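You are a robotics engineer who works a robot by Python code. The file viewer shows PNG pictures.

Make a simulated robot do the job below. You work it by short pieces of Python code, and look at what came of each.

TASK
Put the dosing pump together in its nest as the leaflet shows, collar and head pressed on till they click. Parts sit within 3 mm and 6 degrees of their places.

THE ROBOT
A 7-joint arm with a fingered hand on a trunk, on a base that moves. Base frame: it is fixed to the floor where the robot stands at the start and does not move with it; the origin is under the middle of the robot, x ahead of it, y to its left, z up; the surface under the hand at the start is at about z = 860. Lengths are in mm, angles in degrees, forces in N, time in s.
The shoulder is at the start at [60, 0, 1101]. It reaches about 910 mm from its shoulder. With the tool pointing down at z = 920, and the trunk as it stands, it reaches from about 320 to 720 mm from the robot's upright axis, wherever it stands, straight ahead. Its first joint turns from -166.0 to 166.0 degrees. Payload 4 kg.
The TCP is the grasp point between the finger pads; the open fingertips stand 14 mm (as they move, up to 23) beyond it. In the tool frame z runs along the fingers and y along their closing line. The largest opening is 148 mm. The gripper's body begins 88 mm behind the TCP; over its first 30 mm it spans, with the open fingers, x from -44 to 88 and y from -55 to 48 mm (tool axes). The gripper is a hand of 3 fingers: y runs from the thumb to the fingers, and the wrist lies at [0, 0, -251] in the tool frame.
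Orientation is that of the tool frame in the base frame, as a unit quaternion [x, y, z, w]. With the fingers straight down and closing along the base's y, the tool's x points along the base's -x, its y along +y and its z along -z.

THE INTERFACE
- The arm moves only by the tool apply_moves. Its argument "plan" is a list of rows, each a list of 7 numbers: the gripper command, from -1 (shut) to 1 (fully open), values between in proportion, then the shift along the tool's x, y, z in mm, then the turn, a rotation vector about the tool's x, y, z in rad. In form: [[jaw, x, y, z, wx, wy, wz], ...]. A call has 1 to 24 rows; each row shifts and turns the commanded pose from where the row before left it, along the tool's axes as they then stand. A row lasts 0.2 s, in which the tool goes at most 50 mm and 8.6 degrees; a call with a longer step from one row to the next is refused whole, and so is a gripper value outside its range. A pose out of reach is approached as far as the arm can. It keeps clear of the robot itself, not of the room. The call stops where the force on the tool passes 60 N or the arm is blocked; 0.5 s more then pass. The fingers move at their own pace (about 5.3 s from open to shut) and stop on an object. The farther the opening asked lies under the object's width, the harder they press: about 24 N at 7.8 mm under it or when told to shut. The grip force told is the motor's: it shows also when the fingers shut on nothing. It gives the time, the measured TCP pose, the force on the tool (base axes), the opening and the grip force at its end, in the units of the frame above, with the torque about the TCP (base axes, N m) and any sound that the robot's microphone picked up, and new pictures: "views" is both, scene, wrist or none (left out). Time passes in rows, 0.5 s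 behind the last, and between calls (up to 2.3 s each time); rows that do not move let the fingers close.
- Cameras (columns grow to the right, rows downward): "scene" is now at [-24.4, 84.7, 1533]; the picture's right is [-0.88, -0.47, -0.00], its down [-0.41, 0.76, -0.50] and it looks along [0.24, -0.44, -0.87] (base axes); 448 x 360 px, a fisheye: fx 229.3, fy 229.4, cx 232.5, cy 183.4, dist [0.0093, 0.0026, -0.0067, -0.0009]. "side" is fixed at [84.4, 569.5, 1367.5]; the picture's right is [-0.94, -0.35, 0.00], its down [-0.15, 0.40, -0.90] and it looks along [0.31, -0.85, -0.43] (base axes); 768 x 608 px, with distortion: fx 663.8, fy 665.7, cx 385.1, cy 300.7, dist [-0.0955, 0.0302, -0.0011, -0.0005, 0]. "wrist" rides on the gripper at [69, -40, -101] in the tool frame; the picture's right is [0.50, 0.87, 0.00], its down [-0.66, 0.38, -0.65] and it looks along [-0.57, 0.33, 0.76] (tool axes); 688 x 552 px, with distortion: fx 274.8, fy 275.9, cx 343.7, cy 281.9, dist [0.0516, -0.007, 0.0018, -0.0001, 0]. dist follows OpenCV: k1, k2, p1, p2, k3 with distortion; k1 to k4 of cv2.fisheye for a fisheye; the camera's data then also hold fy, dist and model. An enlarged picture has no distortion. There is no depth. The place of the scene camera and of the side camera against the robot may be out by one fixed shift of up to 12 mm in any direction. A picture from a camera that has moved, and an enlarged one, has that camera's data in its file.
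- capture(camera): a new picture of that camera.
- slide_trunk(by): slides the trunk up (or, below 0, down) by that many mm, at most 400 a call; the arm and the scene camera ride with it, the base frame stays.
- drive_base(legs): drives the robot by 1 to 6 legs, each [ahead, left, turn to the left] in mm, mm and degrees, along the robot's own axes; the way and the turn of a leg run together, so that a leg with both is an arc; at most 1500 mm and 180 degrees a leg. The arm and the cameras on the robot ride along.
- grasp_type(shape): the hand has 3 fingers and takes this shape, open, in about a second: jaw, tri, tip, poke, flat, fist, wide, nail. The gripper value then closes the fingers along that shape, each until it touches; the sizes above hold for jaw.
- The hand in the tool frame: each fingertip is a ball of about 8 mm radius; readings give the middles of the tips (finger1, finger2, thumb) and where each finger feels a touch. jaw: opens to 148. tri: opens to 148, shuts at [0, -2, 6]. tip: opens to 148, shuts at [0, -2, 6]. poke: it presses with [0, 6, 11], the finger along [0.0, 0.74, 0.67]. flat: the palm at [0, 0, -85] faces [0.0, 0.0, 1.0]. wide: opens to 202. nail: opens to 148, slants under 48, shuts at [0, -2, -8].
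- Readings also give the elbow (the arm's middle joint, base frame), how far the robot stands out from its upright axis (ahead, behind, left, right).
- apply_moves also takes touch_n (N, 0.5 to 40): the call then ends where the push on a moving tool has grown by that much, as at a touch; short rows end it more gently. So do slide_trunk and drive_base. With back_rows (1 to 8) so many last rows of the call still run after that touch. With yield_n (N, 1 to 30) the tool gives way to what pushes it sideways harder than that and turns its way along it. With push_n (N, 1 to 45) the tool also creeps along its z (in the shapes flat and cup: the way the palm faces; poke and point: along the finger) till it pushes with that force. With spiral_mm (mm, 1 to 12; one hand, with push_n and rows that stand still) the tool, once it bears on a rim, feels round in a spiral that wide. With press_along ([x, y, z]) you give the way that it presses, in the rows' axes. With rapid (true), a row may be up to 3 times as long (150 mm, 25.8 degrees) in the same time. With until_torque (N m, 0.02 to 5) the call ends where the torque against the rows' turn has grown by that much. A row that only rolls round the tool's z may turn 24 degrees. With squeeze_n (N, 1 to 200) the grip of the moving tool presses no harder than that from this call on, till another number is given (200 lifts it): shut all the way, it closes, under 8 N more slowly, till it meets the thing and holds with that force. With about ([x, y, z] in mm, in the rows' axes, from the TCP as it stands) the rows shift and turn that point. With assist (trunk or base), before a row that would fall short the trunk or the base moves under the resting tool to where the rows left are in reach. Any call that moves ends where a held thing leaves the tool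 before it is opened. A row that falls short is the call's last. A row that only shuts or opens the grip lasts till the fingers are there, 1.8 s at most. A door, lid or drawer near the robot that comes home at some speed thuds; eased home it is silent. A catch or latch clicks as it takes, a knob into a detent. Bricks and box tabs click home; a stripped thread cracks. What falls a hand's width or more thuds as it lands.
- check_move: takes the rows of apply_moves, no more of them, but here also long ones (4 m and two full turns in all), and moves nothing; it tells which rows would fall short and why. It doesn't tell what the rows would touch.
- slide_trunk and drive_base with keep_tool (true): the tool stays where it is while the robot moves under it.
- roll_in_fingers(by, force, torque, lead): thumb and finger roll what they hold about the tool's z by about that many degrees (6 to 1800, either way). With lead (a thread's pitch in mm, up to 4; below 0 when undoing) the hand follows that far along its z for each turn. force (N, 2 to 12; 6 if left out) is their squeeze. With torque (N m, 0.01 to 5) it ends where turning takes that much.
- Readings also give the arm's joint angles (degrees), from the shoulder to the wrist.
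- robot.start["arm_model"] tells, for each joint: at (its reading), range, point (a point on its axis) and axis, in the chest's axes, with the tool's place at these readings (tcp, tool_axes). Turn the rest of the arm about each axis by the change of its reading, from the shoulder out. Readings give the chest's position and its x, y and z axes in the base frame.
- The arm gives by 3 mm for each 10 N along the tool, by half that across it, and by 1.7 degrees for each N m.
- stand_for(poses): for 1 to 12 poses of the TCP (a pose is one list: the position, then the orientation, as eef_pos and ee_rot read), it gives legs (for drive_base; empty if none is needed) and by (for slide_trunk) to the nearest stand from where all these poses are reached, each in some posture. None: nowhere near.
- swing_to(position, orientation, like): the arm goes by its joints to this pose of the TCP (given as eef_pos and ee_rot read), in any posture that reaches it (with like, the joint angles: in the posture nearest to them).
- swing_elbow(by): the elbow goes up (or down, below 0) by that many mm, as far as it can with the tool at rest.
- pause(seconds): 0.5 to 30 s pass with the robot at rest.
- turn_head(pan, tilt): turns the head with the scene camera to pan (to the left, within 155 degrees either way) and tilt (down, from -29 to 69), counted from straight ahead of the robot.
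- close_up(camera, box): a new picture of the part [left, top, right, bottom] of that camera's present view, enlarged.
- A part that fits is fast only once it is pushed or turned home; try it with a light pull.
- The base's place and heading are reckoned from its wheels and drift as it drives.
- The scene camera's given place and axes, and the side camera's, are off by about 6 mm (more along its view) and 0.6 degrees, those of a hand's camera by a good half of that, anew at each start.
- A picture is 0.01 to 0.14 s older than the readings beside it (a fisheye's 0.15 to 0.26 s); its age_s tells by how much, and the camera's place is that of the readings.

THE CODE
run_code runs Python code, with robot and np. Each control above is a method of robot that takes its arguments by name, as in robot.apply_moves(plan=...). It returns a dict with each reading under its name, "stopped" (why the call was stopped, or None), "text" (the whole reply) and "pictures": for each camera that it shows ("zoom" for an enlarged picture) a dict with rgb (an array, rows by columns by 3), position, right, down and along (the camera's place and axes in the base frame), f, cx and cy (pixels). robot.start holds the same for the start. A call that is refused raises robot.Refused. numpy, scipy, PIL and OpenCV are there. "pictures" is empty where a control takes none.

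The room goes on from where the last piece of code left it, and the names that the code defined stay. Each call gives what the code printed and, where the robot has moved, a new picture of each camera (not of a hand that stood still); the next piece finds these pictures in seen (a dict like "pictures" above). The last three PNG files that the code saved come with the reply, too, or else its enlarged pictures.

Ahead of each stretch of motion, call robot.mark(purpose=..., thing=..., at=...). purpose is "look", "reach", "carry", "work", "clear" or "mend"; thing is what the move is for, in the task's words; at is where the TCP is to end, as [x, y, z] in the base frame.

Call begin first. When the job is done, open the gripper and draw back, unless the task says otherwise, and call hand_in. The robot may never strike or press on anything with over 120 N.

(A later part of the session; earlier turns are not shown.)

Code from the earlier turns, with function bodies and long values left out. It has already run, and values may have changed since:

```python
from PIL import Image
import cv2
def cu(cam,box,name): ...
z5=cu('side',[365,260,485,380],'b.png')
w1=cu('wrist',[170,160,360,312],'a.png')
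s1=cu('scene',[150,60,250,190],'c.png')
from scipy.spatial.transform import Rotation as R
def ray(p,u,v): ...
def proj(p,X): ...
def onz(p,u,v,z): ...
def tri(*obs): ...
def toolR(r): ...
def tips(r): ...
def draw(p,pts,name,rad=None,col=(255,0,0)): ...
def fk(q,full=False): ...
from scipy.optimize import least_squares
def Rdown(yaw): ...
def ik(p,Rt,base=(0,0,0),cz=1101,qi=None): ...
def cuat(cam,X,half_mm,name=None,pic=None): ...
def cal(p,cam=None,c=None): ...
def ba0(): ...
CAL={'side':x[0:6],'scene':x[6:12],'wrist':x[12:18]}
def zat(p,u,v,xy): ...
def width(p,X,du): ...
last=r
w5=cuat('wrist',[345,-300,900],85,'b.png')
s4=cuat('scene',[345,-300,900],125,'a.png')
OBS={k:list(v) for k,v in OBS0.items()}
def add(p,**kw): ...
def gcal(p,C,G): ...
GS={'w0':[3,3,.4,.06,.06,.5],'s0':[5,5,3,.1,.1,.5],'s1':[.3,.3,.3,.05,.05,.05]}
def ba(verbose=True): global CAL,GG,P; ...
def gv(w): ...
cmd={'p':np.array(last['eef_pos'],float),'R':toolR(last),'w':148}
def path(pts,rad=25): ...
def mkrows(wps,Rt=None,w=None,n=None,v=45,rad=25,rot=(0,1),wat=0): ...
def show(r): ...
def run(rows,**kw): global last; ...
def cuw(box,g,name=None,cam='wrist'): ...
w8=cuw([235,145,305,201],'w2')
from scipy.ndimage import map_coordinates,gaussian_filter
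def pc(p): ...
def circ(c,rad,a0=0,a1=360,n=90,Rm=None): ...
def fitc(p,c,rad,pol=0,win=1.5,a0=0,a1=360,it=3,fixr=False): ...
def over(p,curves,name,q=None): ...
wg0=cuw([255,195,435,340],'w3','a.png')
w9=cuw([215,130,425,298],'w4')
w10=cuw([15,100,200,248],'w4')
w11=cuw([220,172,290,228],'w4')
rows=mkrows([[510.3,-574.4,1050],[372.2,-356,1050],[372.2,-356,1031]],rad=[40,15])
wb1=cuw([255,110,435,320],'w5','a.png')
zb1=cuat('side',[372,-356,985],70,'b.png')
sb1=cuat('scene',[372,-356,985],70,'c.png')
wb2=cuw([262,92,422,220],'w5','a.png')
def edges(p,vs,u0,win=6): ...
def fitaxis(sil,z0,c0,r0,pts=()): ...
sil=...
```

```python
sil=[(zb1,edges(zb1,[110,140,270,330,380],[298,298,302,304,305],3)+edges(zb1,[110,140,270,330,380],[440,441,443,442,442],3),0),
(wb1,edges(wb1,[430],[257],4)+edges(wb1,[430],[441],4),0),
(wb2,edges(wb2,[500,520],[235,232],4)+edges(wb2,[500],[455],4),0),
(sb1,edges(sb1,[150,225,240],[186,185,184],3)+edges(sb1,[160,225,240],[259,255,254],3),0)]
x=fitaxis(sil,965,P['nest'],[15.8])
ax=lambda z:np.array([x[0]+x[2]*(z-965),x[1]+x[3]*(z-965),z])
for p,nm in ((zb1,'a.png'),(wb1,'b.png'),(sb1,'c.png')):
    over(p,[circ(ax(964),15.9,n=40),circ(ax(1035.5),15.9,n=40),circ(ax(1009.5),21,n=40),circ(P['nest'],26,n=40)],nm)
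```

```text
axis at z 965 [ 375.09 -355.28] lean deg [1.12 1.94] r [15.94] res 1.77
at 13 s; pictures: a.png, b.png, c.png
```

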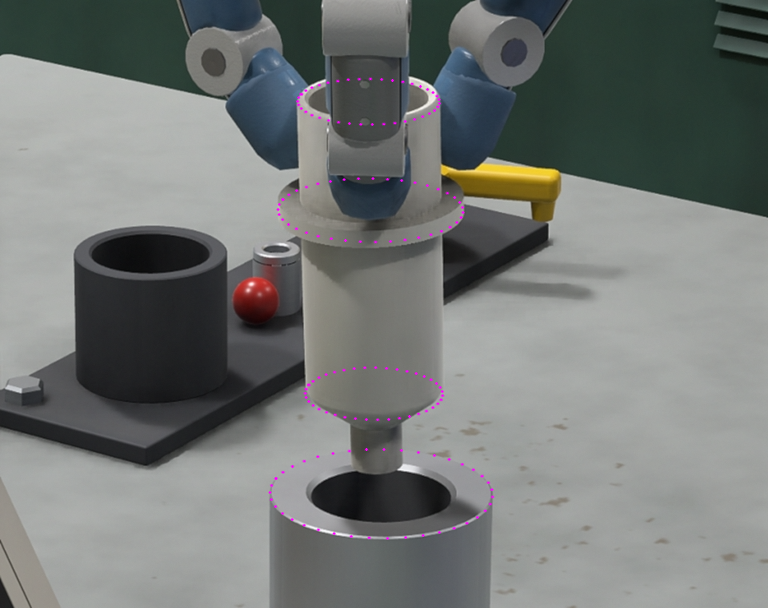

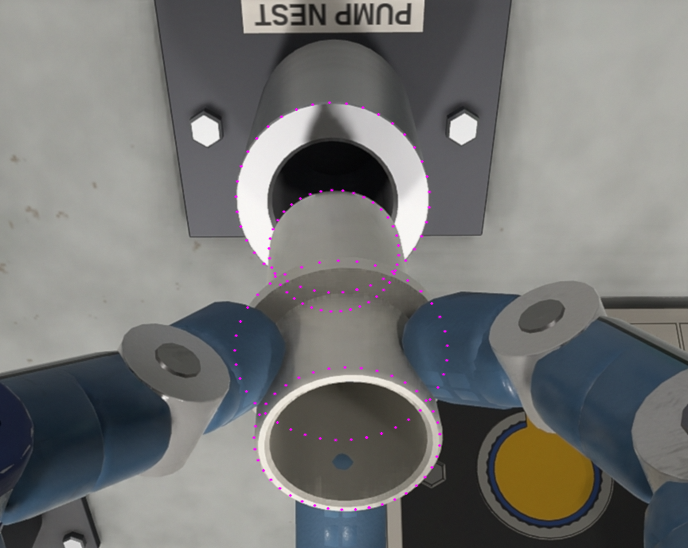

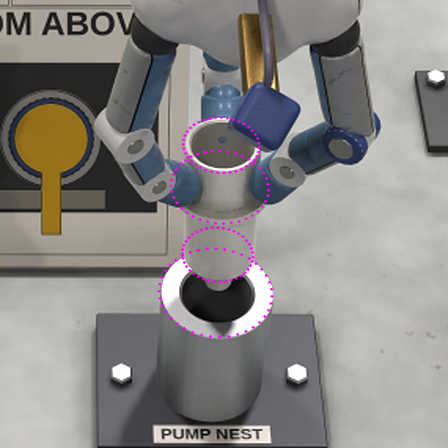

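```python
f=fitc(wb1,onz(pc(wb1),349,447,1035.5),15.3,pol=-1,win=.8,a0=60,a1=270);print(f)
f=fitc(wb1,f[0],14.2,pol=1,win=.4);print(f)
f2=fitc(sb1,onz(pc(sb1),223.5,143.5,1035.5),13.8,pol=1,win=1,a0=-60,a1=200);print(f2)
OBS['held1']=[(wb1,349,447.5),(sb1,223.4,143.5),(zb1,368.5,101.5)]
ba()
x=fitaxis(sil,965,P['nest'],[15.8])
Rt=toolR(last);print('axis at tips in tool frame',Rt.T@(ax(1024)-last['eef_pos']))
```

```text
(array([ 377.97, -352.73, 1035.5 ]), np.float64(15.8429439928677), 0.05670292318790704, array([349.7 , 450.25]))
(array([ 377.41, -352.49, 1035.5 ]), np.float64(13.93913380429538), 0.0876611341325475, array([350.22, 447.6 ]))
(array([ 376.09, -353.16, 1035.5 ]), np.float64(13.279571897468905), 0.13466325804351165, array([221.59, 144.78]))
  resid c1 wrist w0 [-0.23  3.  ]
  resid c2 wrist w0 [-3.25  1.27]
  resid c3 side None [-0.35 -2.13]
  resid tcL scene s1 [2.33 0.45]
  resid held1 scene s1 [-2.45  0.19]
side [-2.32  4.49 -4.1  -0.22 -0.05  0.41] [2.66 2.74 3.26 0.08 0.1  0.1 ]
scene [-3.33  1.27 -1.01  0.37  0.04  0.63] [2.09 2.31 2.47 0.12 0.11 0.11]
wrist [ 1.71  0.21 -0.28  0.33 -0.24  0.29] [1.2  1.79 1.93 0.08 0.09 0.09]
s0 [-1.58 -3.72 -0.93  0.02  0.03  0.17]
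s1 [-0.01  0.02  0.01  0.   -0.01 -0.01]
w0 [-0.11 -2.63 -0.38 -0.01  0.05  0.  ]
w1 [-0.05 -0.    0.29 -0.01 -0.06  0.04]
w2 [ 0.13 -0.05  0.25 -0.02  0.02 -0.02]
w4 [-0.01  0.23  0.01  0.02 -0.    0.  ]
w5 [-0.05 -0.15 -0.26  0.03 -0.01 -0.04]
nest [ 373.06 -355.07  939.16] [1.34 1.27 2.4 ]
boltL [ 384.32 -313.43  875.57] [1.4  1.33 2.45]
boltR [ 361.7  -396.7   875.55] [1.3  1.23 2.45]
piston [ 307.47 -225.92  923.41] [1.51 1.47 2.43]
c1 [ 348.7  -291.53  870.96] [1.44 1.36 2.44]
c2 [ 320.35 -397.38  871.  ] [1.32 1.24 2.44]
c3 [ 425.33 -311.86  870.92] [1.42 1.34 2.44]
body [ 510.94 -573.78  956.91] [1.22 1.06 2.42]
ball [ 496.1  -622.54  874.05] [1.2  1.   2.46]
post [ 494.52 -636.88  885.02] [1.19 0.99 2.46]
collar [389.98 112.82 884.85] [1.95 2.08 2.52]
spring [512.55  23.26 895.97] [1.94 1.96 2.57]
tbR [ 487.79 -738.72  871.27] [1.14 0.91 2.44]
tbL [ 540.04 -544.89  871.27] [1.28 1.11 2.44]
tcL [ 494.19 -522.32  866.03] [1.3  1.13 2.44]
tcR [ 437.19 -735.14  866.  ] [1.14 0.96 2.44]
held1 [ 376.92 -352.76 1035.65] [1.34 1.29 2.38]
rms 0.7056707379024368
axis at z 965 [ 375.4 -355.2] lean deg [1.23 1.93] r [15.95] res 1.5
axis at tips in tool frame [-0.4   3.06  5.92]
at 13 s; pictures: none, as the robot has not moved
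```

```python
def lean(lx,ly): return R.from_rotvec(np.radians([-ly,lx,0])).as_matrix()  # tips the top toward +x by lx, +y by ly
robot.mark(purpose='carry',thing='pump body',at=[370.7,-356.4,964])
p0=cmd['p']+[-3.2,-1.2,0]
r=run(mkrows([[p0[0],p0[1],1012]],lean(-1.1,-1.6)@cmd['R'],n=3),squeeze_n=9)
wb3=cuw([255,110,435,320],'w6','a.png')
zb3=cuat('side',[372,-356,975],60,'b.png')
sb3=cuat('scene',[372,-356,975],60);sb3['g']='s1'
Image.fromarray(cv2.resize(sb3['rgb'],None,fx=2,fy=2,interpolation=cv2.INTER_CUBIC)).save('c.png')
```

```text
t 13.9 pos [370.6, -357.3, 1009.7] cmd [ 369.  -357.2 1012. ] yaw -44.9 tilt [1.08 1.41] F [0.0, -0.4, -0.7] T [0.03, 0.01, 0.01] w 28.0 gf 8.5 stop None
fingertips: [[19.2, 10.5, 4.8], [-18.5, 11.2, 5.0], [0.1, -20.5, 5.2]]
touch: [[14.4, 9.0, 5.3], [-14.0, 9.0, 5.0], [-0.1, -14.9, 6.0]]
joint angles: [-116.8, -32.4, -108.2, 110.4, -33.8, 61.7, -23.0]
joints allow a turn about the tool's z of: [210.0, -180.0]
at 14 s; pictures: scene, wrist, side, a.png, b.png, c.png
```

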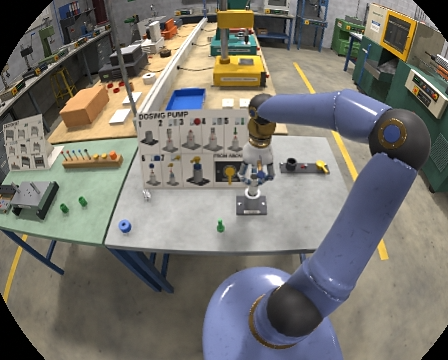

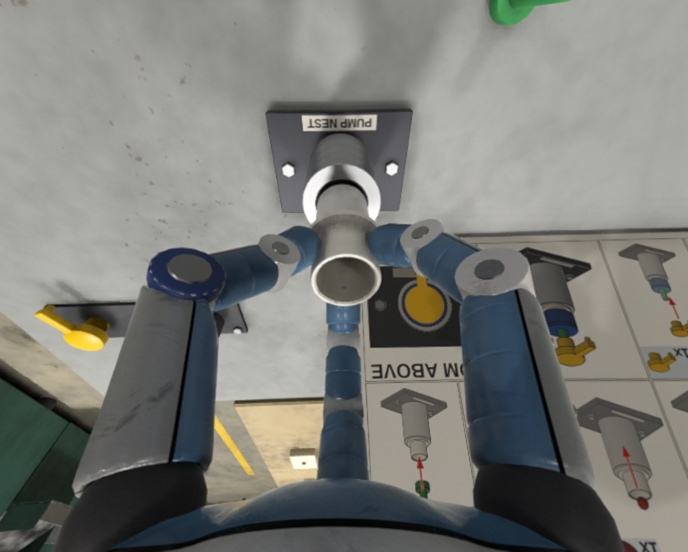

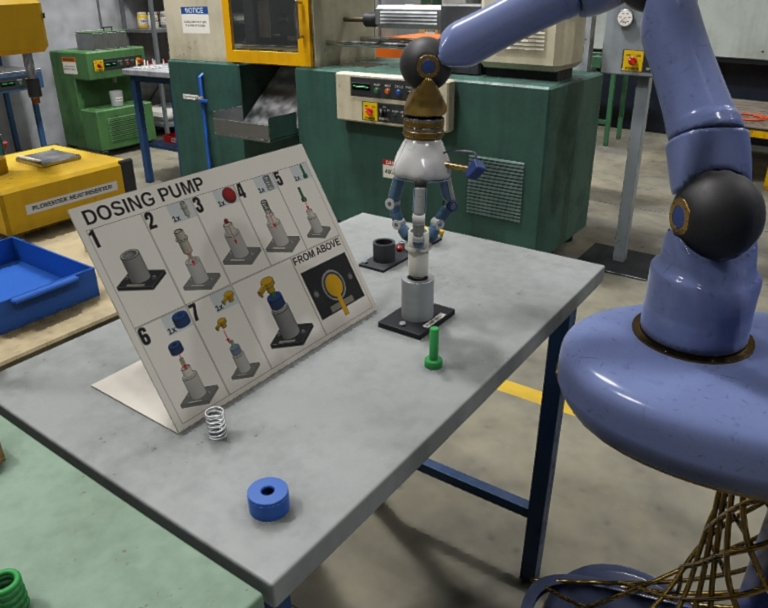

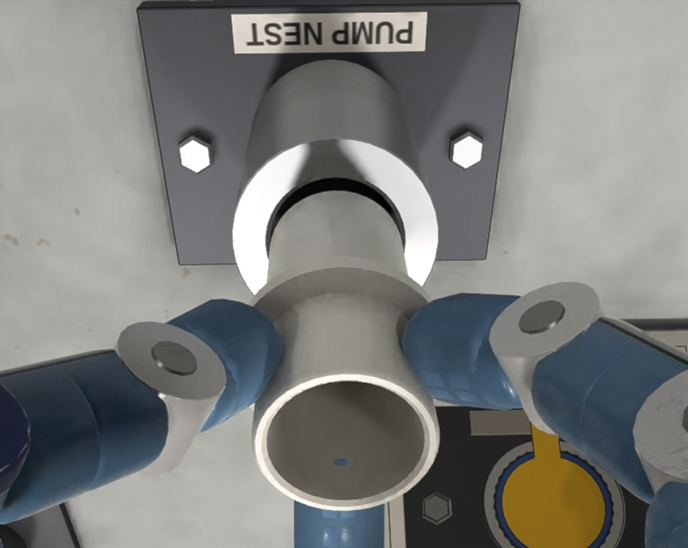

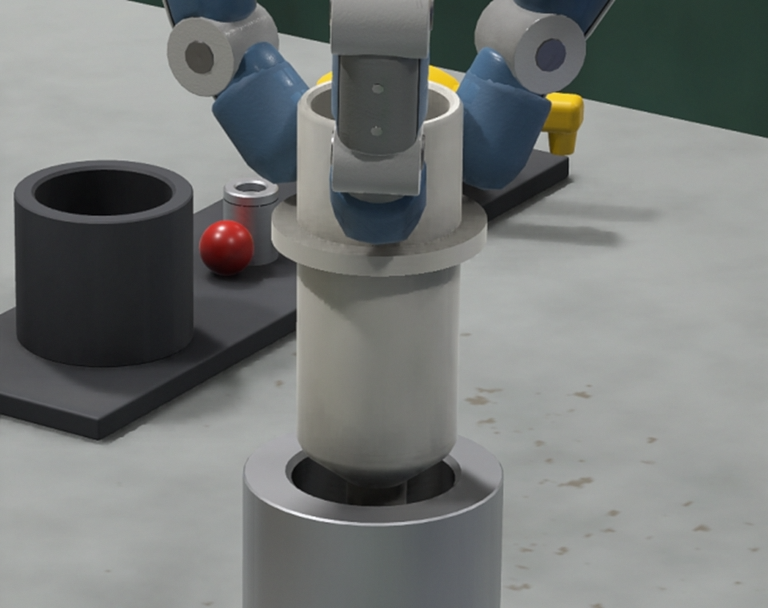

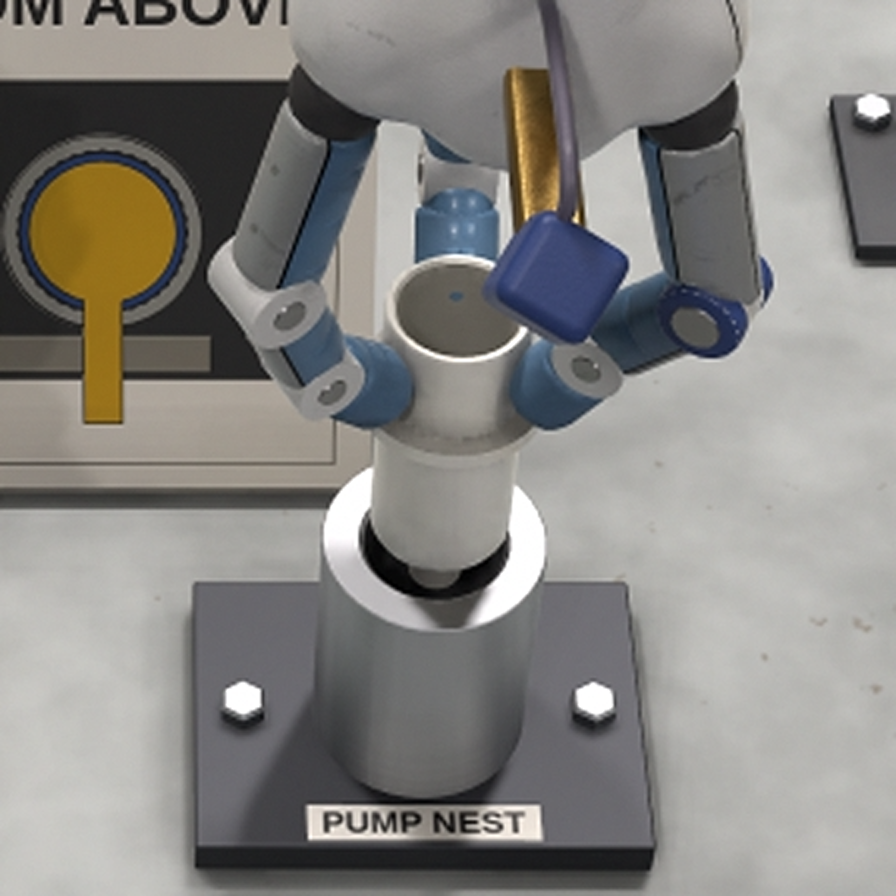

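```python
def line(wps,step=5,w=None):
    rows=[];p=cmd['p'].copy();g=gv(cmd['w'] if w is None else w)
    for q in wps:
        q=np.array(q,float);n=int(max(1,np.ceil(np.linalg.norm(q-p)/step-1e-6)))
        rows+=[[g,*map(float,cmd['R'].T@(q-p)/n),0,0,0]]*n;p=q
    return rows
p0=cmd['p']+[0.7,0.1,0]
r=run(line([p0-[0,0,3],p0-[0,0,49]]),touch_n=5)
zb4=cuat('side',[372,-356,950],50,'a.png')
wb4=cuw([255,130,435,320],'w7','b.png')
```

```text
t 16.5 pos [371.1, -357.2, 963.3] cmd [ 369.7 -357.1  963. ] yaw -44.9 tilt [1.08 1.41] F [0.6, 0.6, 0.5] T [-0.03, -0.01, -0.01] w 27.8 gf 9.0 stop None
fingertips: [[19.2, 10.5, 4.8], [-18.5, 11.2, 5.0], [0.0, -20.1, 5.3]]
touch: [[14.1, 9.1, 4.7], [-14.0, 9.5, 5.2], [0.2, -15.1, 6.3]]
joint angles: [-120.5, -36.4, -113.3, 113.7, -39.4, 55.7, -19.2]
joints allow a turn about the tool's z of: [210.0, -170.0]
at 17 s; pictures: scene, wrist, side, a.png, b.png
```

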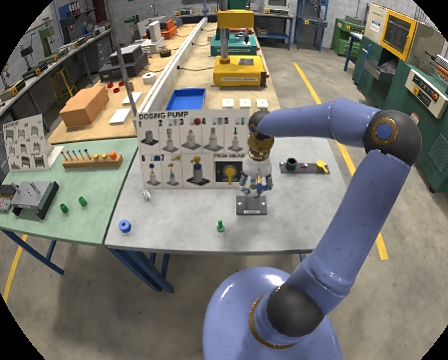

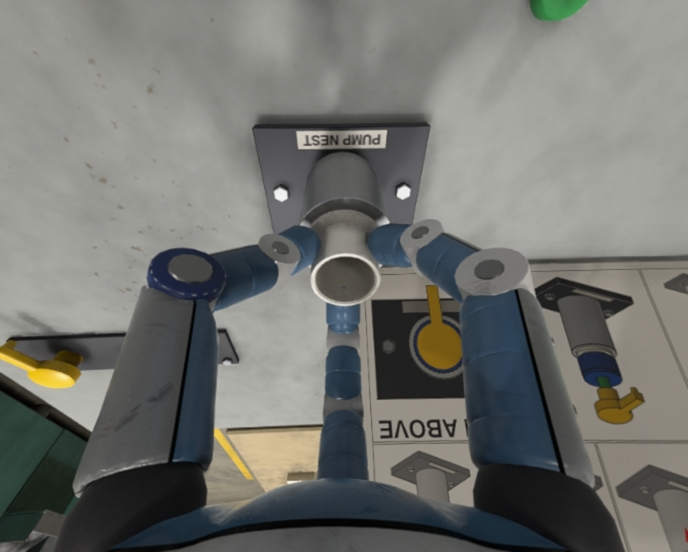

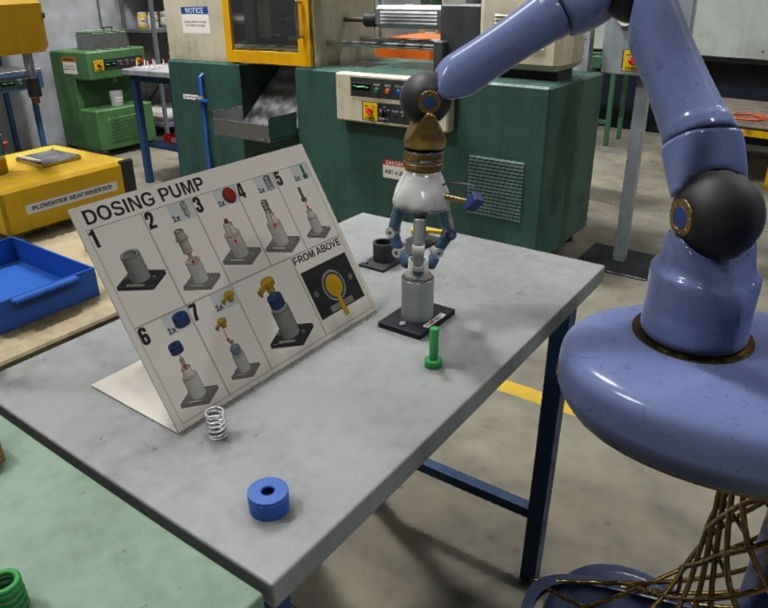

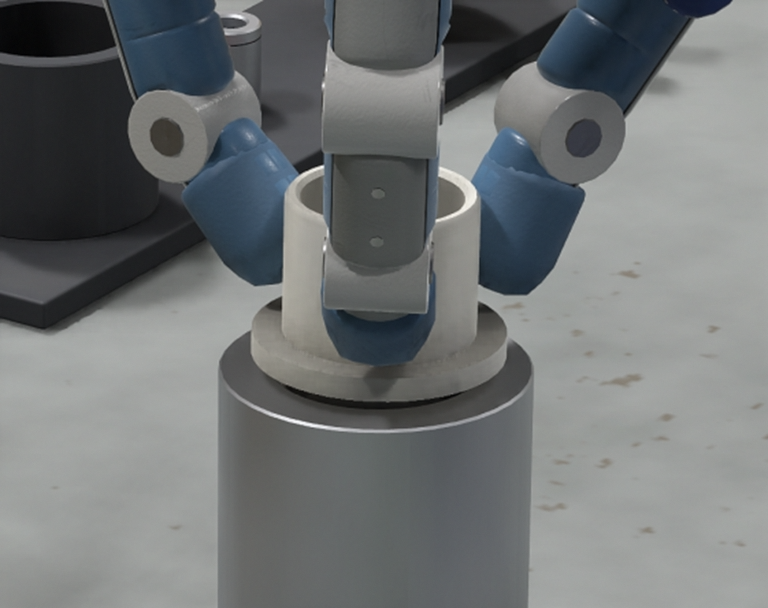

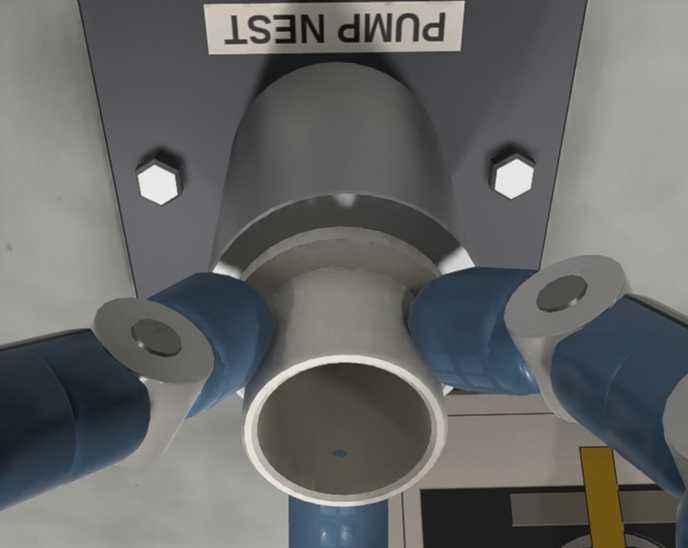

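```python
r=run(line([cmd['p']-[0,0,6]],step=2),touch_n=3)
zb5=cuat('side',[372,-356,950],50,'a.png')
add(wb4,boltL=(514.5,178.5),boltR=(157,185))
add(wb3,boltL=(467,152.5),boltR=(194,156.5),c1=(521,3),c2=(136,9))
Image.fromarray(w11['rgb']).save('b.png');Image.fromarray(w8['rgb']).save('c.png')
```

```text
t 17.8 pos [371.4, -357.8, 960.9] cmd [ 371.4 -357.8  960.9] yaw -44.9 tilt [1.08 1.41] F [0.1, 1.3, 1.4] T [0.02, -0.01, 0.0] w 27.9 gf 8.9 stop stopped in row 3: the force on the tool changed by as much as was asked; the commanded pose now lies on the row's line, as far along as the tool got
fingertips: [[19.2, 10.5, 4.8], [-18.5, 11.2, 5.0], [0.1, -19.9, 5.3]]
touch: [[13.9, 9.0, 5.1], [-14.1, 8.1, 4.9], [-0.1, -14.8, 6.0]]
joint angles: [-120.5, -36.6, -113.6, 113.9, -39.7, 55.4, -19.0]
joints allow a turn about the tool's z of: [210.0, -170.0]
stopped in row 3: the force on the tool changed by as much as was asked; the commanded pose now lies on the row's line, as far along as the tool got
at 18 s; pictures: scene, wrist, side, a.png, b.png, c.png
```

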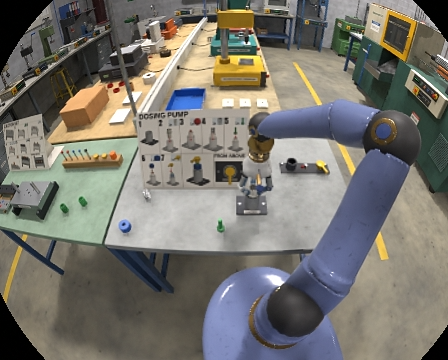

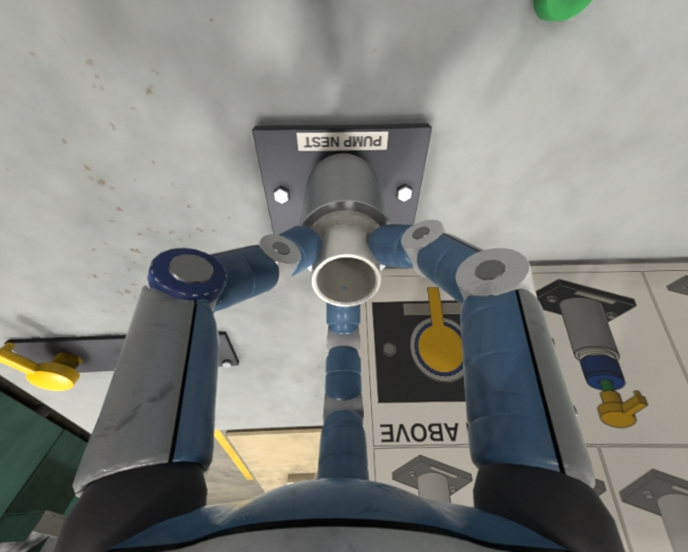

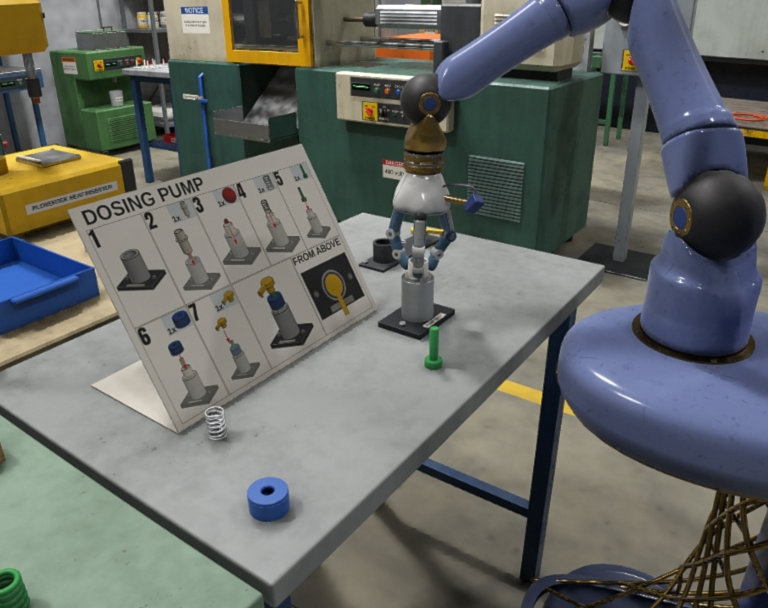

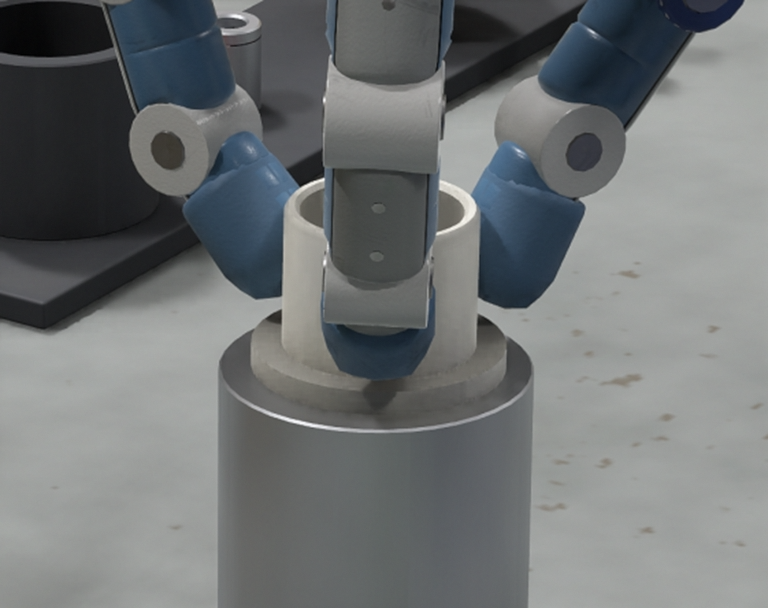

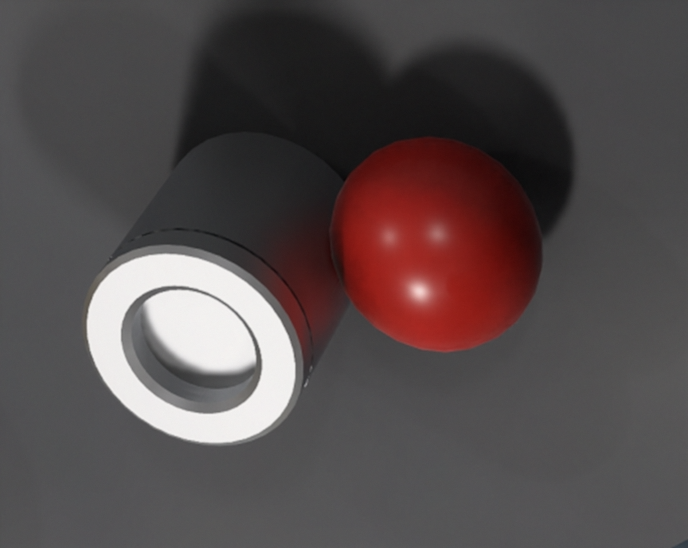

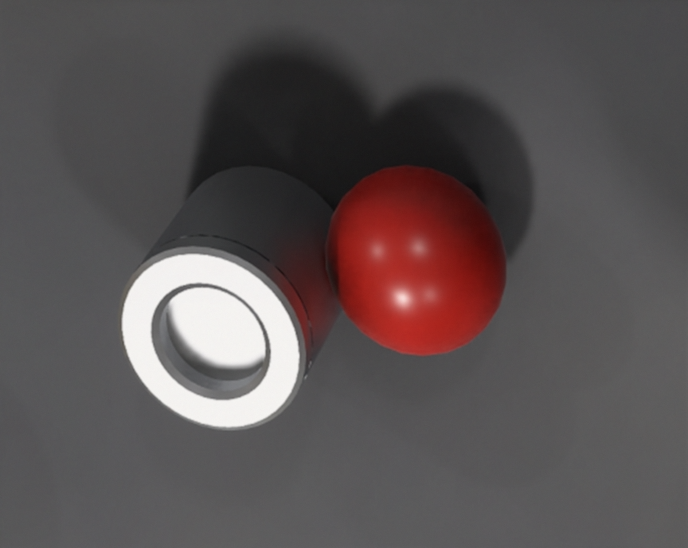

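```python
add(w11,ball=(436,245),post=(192,349));add(w8,ball=(416,260),post=(211,341))
ba(False)
for k in ('nest','ball','post','tcL','body'): print(k,P[k])
print(CAL['wrist'])
hc=P['post'][:2]+65*np.array([np.sin(np.radians(15)),np.cos(np.radians(15))])
print('holder',hc,zat(pc(zb3),104,193,hc), fitc(zb3,zat(pc(zb3),104,193,hc),22,win=1.5))
def dcyl(X,c,rad,top):
    dr=np.maximum(np.linalg.norm(X[:,:2]-c,axis=1)-rad,0);dz=np.maximum(X[:,2]-top,0);return np.hypot(dr,dz)
def finger(c,th,rr,z,thumb=False):
    K=np.array([[rr,0],[rr+11,19],[rr+34,45]] if thumb else [[rr,0],[rr+16,16],[rr+30,48]],float)
    t=np.linspace(0,2,21);rho=np.interp(t,[0,1,2],K[:,0]);h=np.interp(t,[0,1,2],K[:,1]);w=np.interp(t,[0,.3,2],[8,9.3,9.3])
    return np.stack([c[0]+rho*np.cos(np.radians(th)),c[1]+rho*np.sin(np.radians(th)),z+h],1),w
B=P['ball']
def clear(c,yaw,ro):
    o=np.full(3,99.)
    for th,tb in ((150,0),(30,0),(-90,1)):
        for rr in np.linspace(13.8,ro,4):
            X,w=finger(c,th+yaw,rr,875.5,tb)
            o[0]=min(o[0],(dcyl(X,P['post'][:2],7,885)-w).min());o[1]=min(o[1],(dcyl(X,hc,22,903)-w).min())
        o[2]=min(o[2],np.linalg.norm(X[0,:2]-B[:2])-15)
    return o
for dd in (4,6,7,8,9,10):
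    best=[]
    for a in range(-30,211,10):
        c=B[:2]+dd*np.array([np.cos(np.radians(a)),np.sin(np.radians(a))])
        for yaw in range(-130,-9,4):
            o=clear(c,yaw,15+dd+2.5);best.append((o.min(),a,yaw,o))
    for side in (0,1):
        b=max([b for b in best if (b[1]>82)==side],key=lambda b:b[0]);print(dd,b)
```

```text
resid c1 wrist w0 [-0.14  3.  ]
  resid c2 wrist w0 [-3.4   1.22]
  resid c3 side None [-0.26 -2.11]
  resid tcL scene s1 [2.48 0.32]
  resid held1 scene s1 [-2.64  0.23]
rms 0.7185232724409206
nest [ 372.95 -354.76  939.62]
ball [ 496.11 -622.15  874.5 ]
post [ 494.63 -636.39  885.45]
tcL [ 494.32 -522.07  866.41]
body [ 510.95 -573.36  957.32]
[ 2.13  0.21 -0.12  0.3  -0.26  0.28]
holder [ 511.45 -573.61] [ 511.47 -573.6   904.32] (array([ 512.19, -574.75,  904.32]), np.float64(22.104449213508953), 0.12181032492520139, array([102.63, 191.04]))
4 (np.float64(-5.543222713234572), 80, -42, array([-5.54, -3.59,  3.23]))
4 (np.float64(-1.419234754417717), 160, -46, array([-1.42, -1.35,  2.51]))
6 (np.float64(-4.1988476348615364), 0, -106, array([-4.2 , -2.87,  2.81]))
6 (np.float64(0.30170593686379377), 160, -46, array([0.46, 0.3 , 2.52]))
7 (np.float64(-3.2006387858721954), 0, -106, array([-3.2 , -2.17,  2.88]))
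7 (np.float64(0.6219690331117391), 160, -42, array([0.62, 3.8 , 2.6 ]))
8 (np.float64(-2.2021594294877804), 0, -106, array([-2.2 , -1.48,  2.95]))
8 (np.float64(1.4670169543476668), 150, -42, array([1.47, 3.64, 3.06]))
9 (np.float64(-1.2034665083724736), 0, -106, array([-1.2 , -0.78,  3.02]))
9 (np.float64(2.4032538439380318), 150, -42, array([2.4 , 4.31, 3.15]))
10 (np.float64(-0.2046020388873071), 0, -106, array([-0.2 , -0.09,  3.1 ]))
10 (np.float64(3.031116955507585), 140, -42, array([3.03, 3.59, 4.25]))
at 18 s; pictures: none, as the robot has not moved
```

```python
def sync():
    cmd['p']=np.array(last['eef_pos'],float);cmd['R']=toolR(last)
sync()
cb=B[:2]+9*np.array([np.cos(np.radians(153)),np.sin(np.radians(153))]);print(cb)
robot.mark(purpose='clear',thing='pump body',at=[371.4,-357.8,1000])
r=run([[gv(40),0,0,0,0,0,0]])
rows=mkrows([[cmd['p'][0],cmd['p'][1],1015],[cb[0],cb[1],965],[cb[0],cb[1],908]],Rdown(-42),rad=[28,40])
print(len(rows),robot.check_move(plan=rows)['text'])
robot.mark(purpose='reach',thing='ball',at=[cb[0],cb[1],881])
r=run(rows)
wc1=cuw([250,150,440,350],'w8','a.png')
zc1=cuat('side',[490,-615,895],50,'b.png')
zn1=cuat('side',[372,-356,950],40,'c.png')
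```

```text
[ 488.09 -618.06]
t 19.0 pos [369.8, -357.8, 959.8] cmd [ 371.4 -357.8  960.9] yaw -44.9 tilt [1.08 1.41] F [1.0, -0.6, -0.9] T [0.01, -0.04, -0.03] w 40.6 gf 0.0 stop None
mean force: [0.35, 0.55, 0.37]
fingertips: [[23.9, 14.0, 5.9], [-24.3, 13.9, 6.3], [0.6, -29.3, 6.2]]
joint angles: [-120.5, -36.6, -113.6, 113.9, -39.7, 55.5, -19.0]
joints allow a turn about the tool's z of: [210.0, -170.0]
12 every row is in reach
fingertips at the last pose, as now bent (base frame): [[478.0, -592.0, 900.0], [513.0, -624.0, 900.0], [467.0, -639.0, 900.0]]
t 21.9 pos [485.2, -617.0, 904.2] cmd [ 488.09 -618.06  908.  ] yaw -42.2 tilt [-0.02  0.26] F [0.3, 0.4, 0.4] T [-0.01, -0.01, 0.02] w 40.9 gf 0.1 stop None
fingertips: [[23.9, 14.0, 5.9], [-24.3, 13.9, 6.3], [0.6, -29.3, 6.2]]
joint angles: [-126.1, -67.4, -124.3, 58.4, -51.5, 76.1, -55.8]
joints allow a turn about the tool's z of: [230.0, -120.0]
at 22 s; pictures: scene, wrist, side, a.png, b.png, c.png
```

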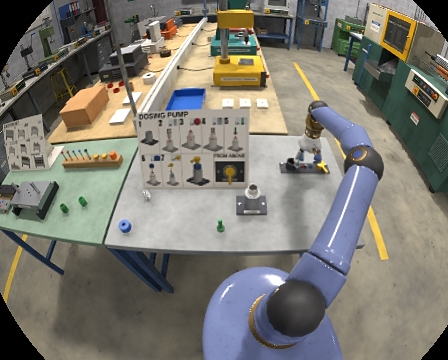

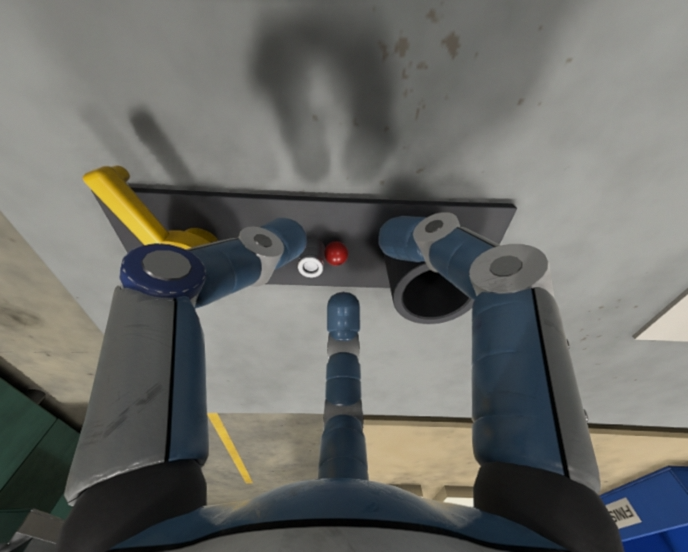

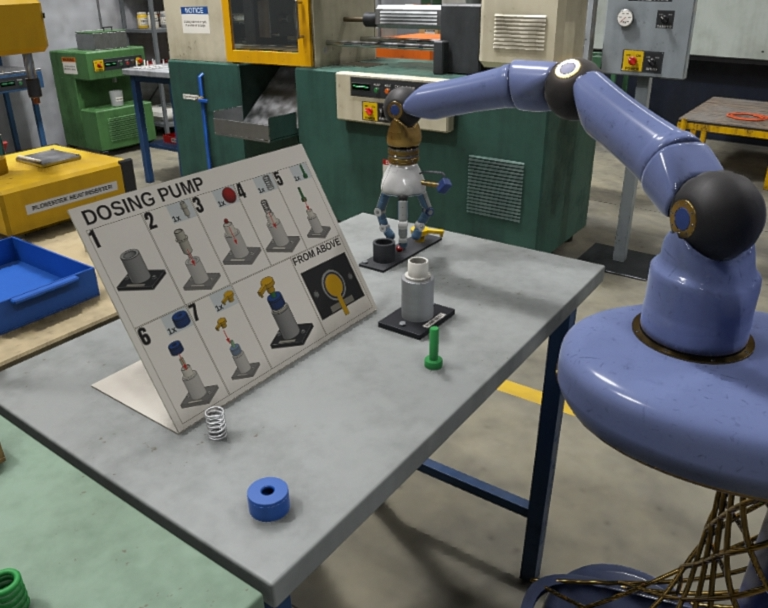

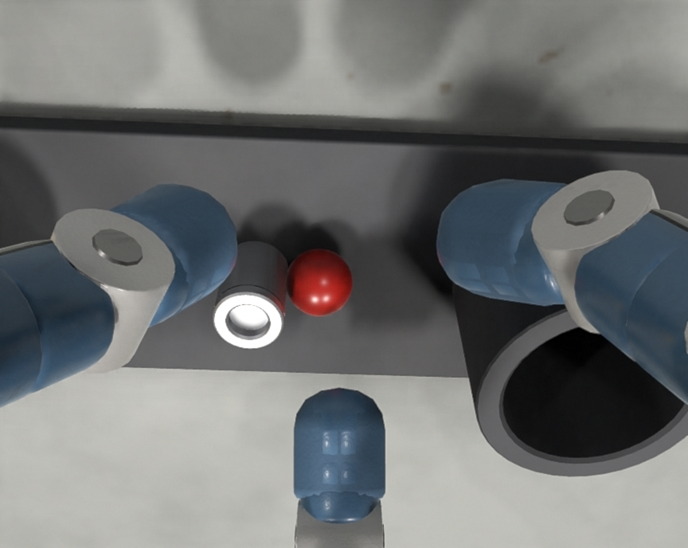

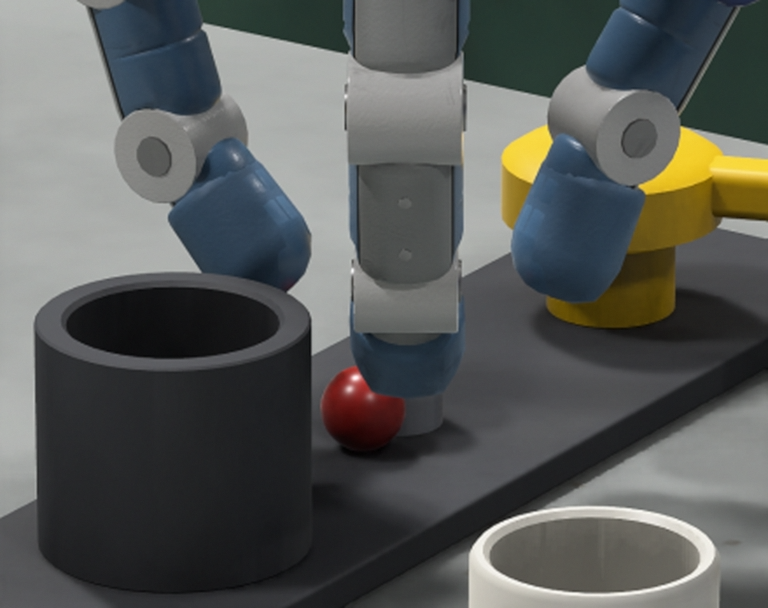

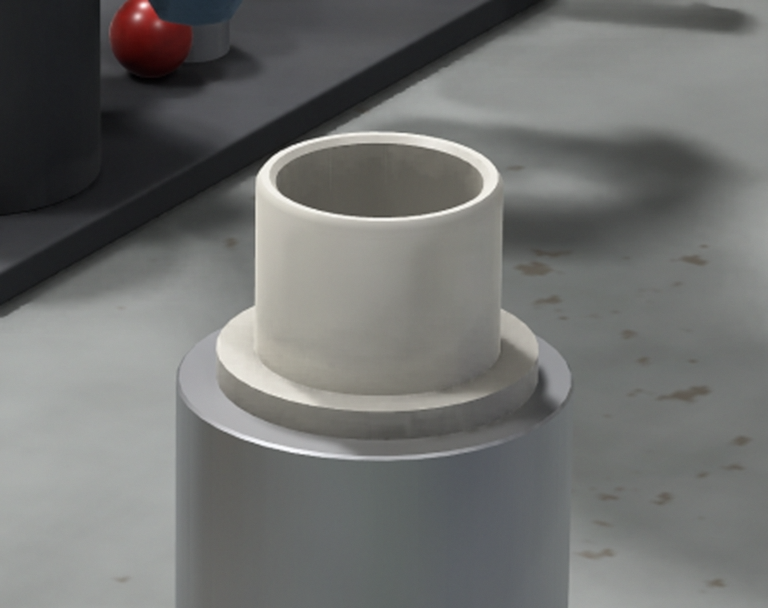

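```python
add(wc1,ball=(320,282.5),post=(249.5,320.5))
add(zc1,ball=(363,409))
for g in ['w%d'%i for i in range(1,60)]: GS[g]=[.6,.6,.6,.08,.08,.08]
def tipw(p,G=None):
    G=GG if G is None else G
    r=p['r'];x=G.get(p.get('g'),np.zeros(6));dR=R.from_rotvec(np.radians(x[3:6])).as_matrix()
    return lambda t:p['position']+x[:3]+dR@(np.array(r['eef_pos'])+toolR(r)@np.array(t,float)-p['position'])
ba(False)
for p,uu in ((wc1,339.5),(wg0,341)):
    T_=tipw(p);print([proj(pc(p),T_(t))[0] for t in p['r']['fingertips']],uu)
print(CAL['wrist'],GG['w8'])
T_=tipw(wc1);tp=np.array([T_(t) for t in last['fingertips']])
draw(pc(wc1),tp,'a.png',8);draw(pc(zc1),tp,'b.png',8)
print('tcp',T_([0,0,0]),'ball',P['ball'],'post',P['post'],P['tcL'])
```

```text
resid c1 wrist w0 [-0.13  3.02]
  resid c2 wrist w0 [-3.33  1.22]
  resid c3 side None [-0.24 -2.17]
  resid tcL scene s1 [2.34 0.3 ]
  resid held1 scene s1 [-2.29  0.15]
rms 0.6855651543569135
[array([481.87, 240.63]), array([336.34, 420.16]), array([181.23, 233.02])] 339.5
[array([542.58, 154.65]), array([336.75, 415.59]), array([100.71, 152.53])] 341
[ 1.91  0.17 -0.23  0.35 -0.24  0.29] [ 0.28  0.17  0.37  0.01 -0.02  0.01]
tcp [ 485.52 -616.81  904.59] ball [ 495.83 -622.34  874.22] post [ 494.3  -636.53  885.34] [ 493.95 -522.09  866.35]
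at 22 s; pictures: a.png, b.png
```

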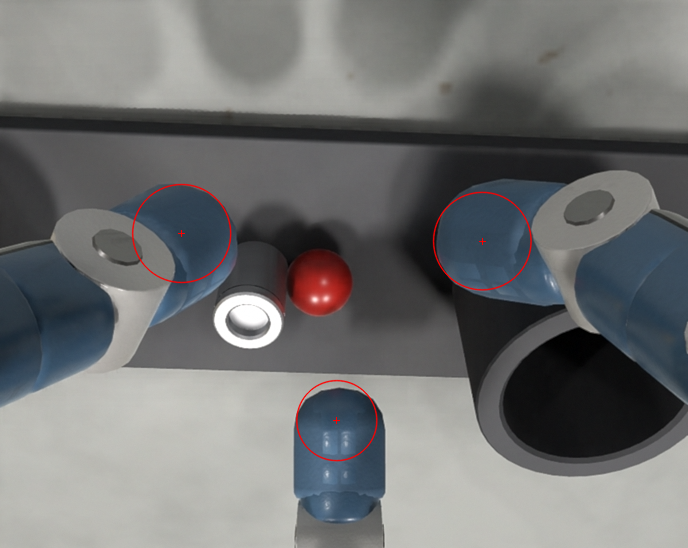

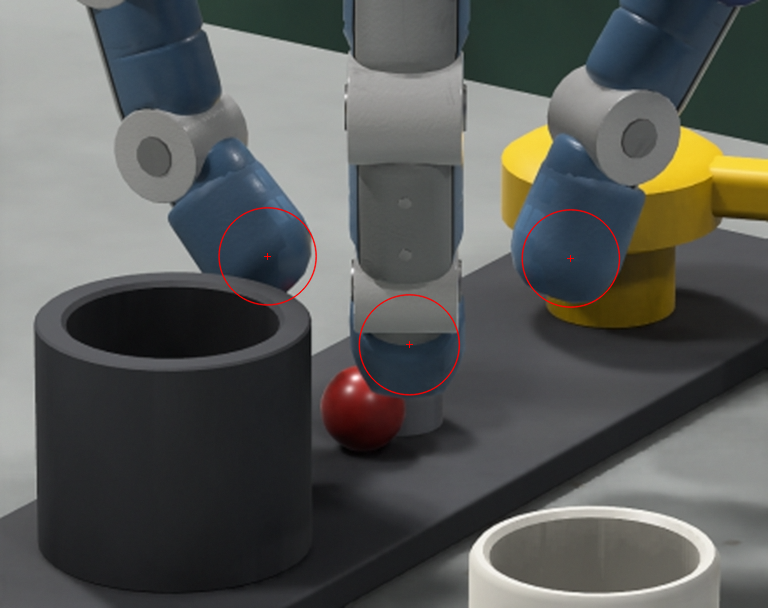

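```python
sync();p0=cmd['p']+[2.1,-1.8,0]
robot.mark(purpose='reach',thing='ball',at=[p0[0],p0[1],880.5])
rows=line([p0-[0,0,5],p0-[0,0,20]],5)+[[gv(40),*map(float,cmd['R'].T@[0,0,-1.5]),0,0,0]]*5
r=run(rows,touch_n=2)
wc2=cuw([270,180,420,330],'w9','a.png')
zc2=cuat('side',[490,-615,885],40,'b.png')
```

```text
t 24.4 pos [489.3, -619.6, 880.6] cmd [ 489.3 -619.6  880.6] yaw -42.2 tilt [0.08 0.21] F [0.8, 0.6, 1.1] T [0.01, -0.02, -0.02] w 41.0 gf 0.1 stop stopped in row 10: the force on the tool changed by as much as was asked; the commanded pose now lies on the row's line, as far along as the tool got
fingertips: [[23.9, 14.0, 5.9], [-24.3, 13.9, 6.3], [0.6, -29.3, 6.2]]
touch: [-, [-25.3, 12.0, 14.9], -]
joint angles: [-126.6, -69.9, -125.0, 57.3, -52.7, 74.4, -56.0]
joints allow a turn about the tool's z of: [230.0, -120.0]
stopped in row 10: the force on the tool changed by as much as was asked; the commanded pose now lies on the row's line, as far along as the tool got
at 24 s; pictures: scene, wrist, side, a.png, b.png
```

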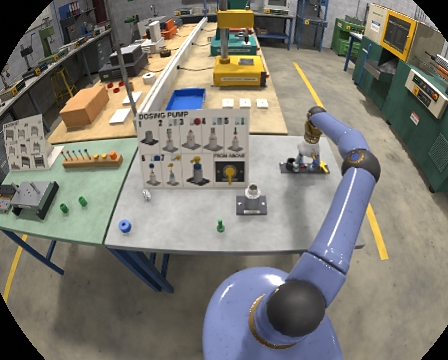

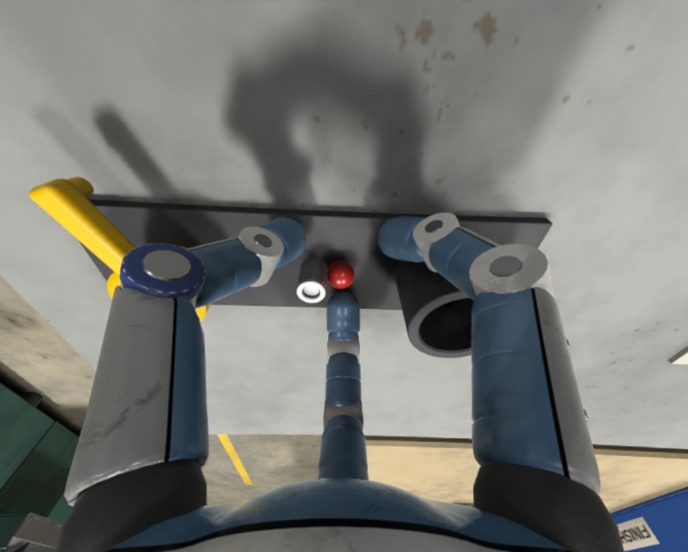

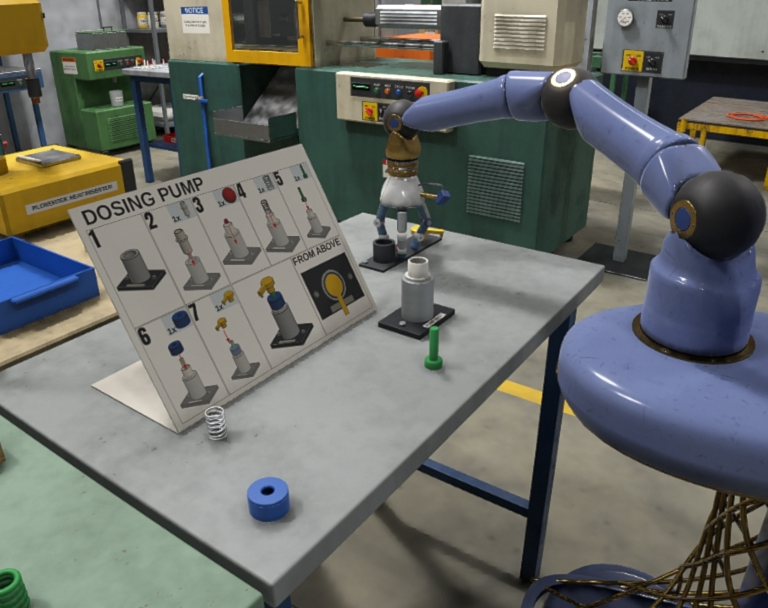

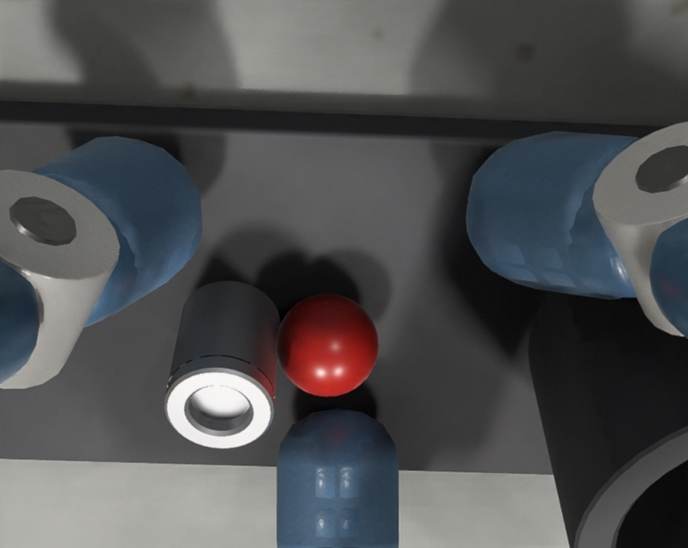

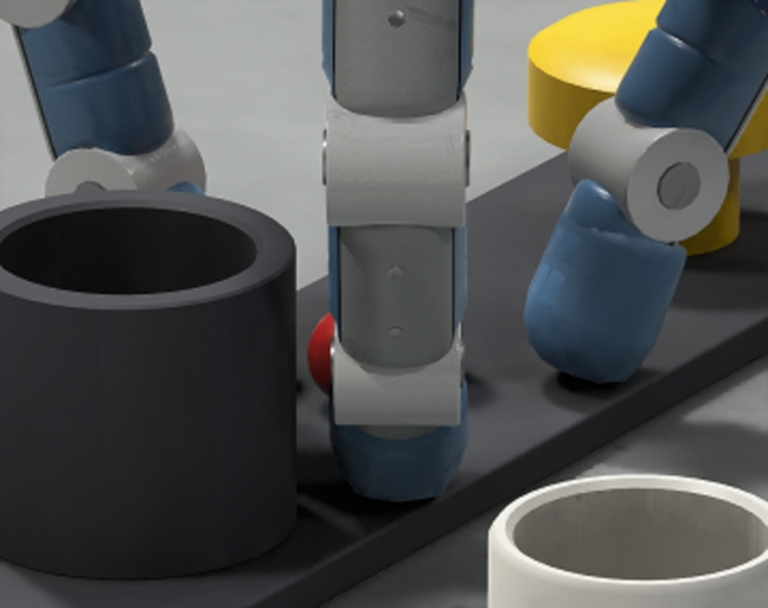

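```python
sync()
rows=[[-1,*map(float,cmd['R'].T@[-1.1,1.1,0.6]),0,0,0],[-1,0,0,0,0,0,0]]
r=run(rows,squeeze_n=5)
wc3=cuw([270,180,420,330],'w10','a.png')
zc3=cuat('side',[490,-615,885],40,'b.png')
```

```text
t 25.2 pos [487.9, -618.5, 882.4] cmd [ 488.2 -618.5  881.2] yaw -42.2 tilt [0.02 0.36] F [0.2, 0.7, -0.4] T [0.03, 0.03, 0.01] w 25.6 gf 0.1 stop None
fingertips: [[16.8, 8.8, 5.6], [-17.1, 10.3, 6.0], [0.1, -19.8, 5.5]]
joint angles: [-126.4, -69.6, -125.0, 58.1, -52.7, 74.3, -55.6]
joints allow a turn about the tool's z of: [230.0, -120.0]
at 26 s; pictures: scene, wrist, side, a.png, b.png
```

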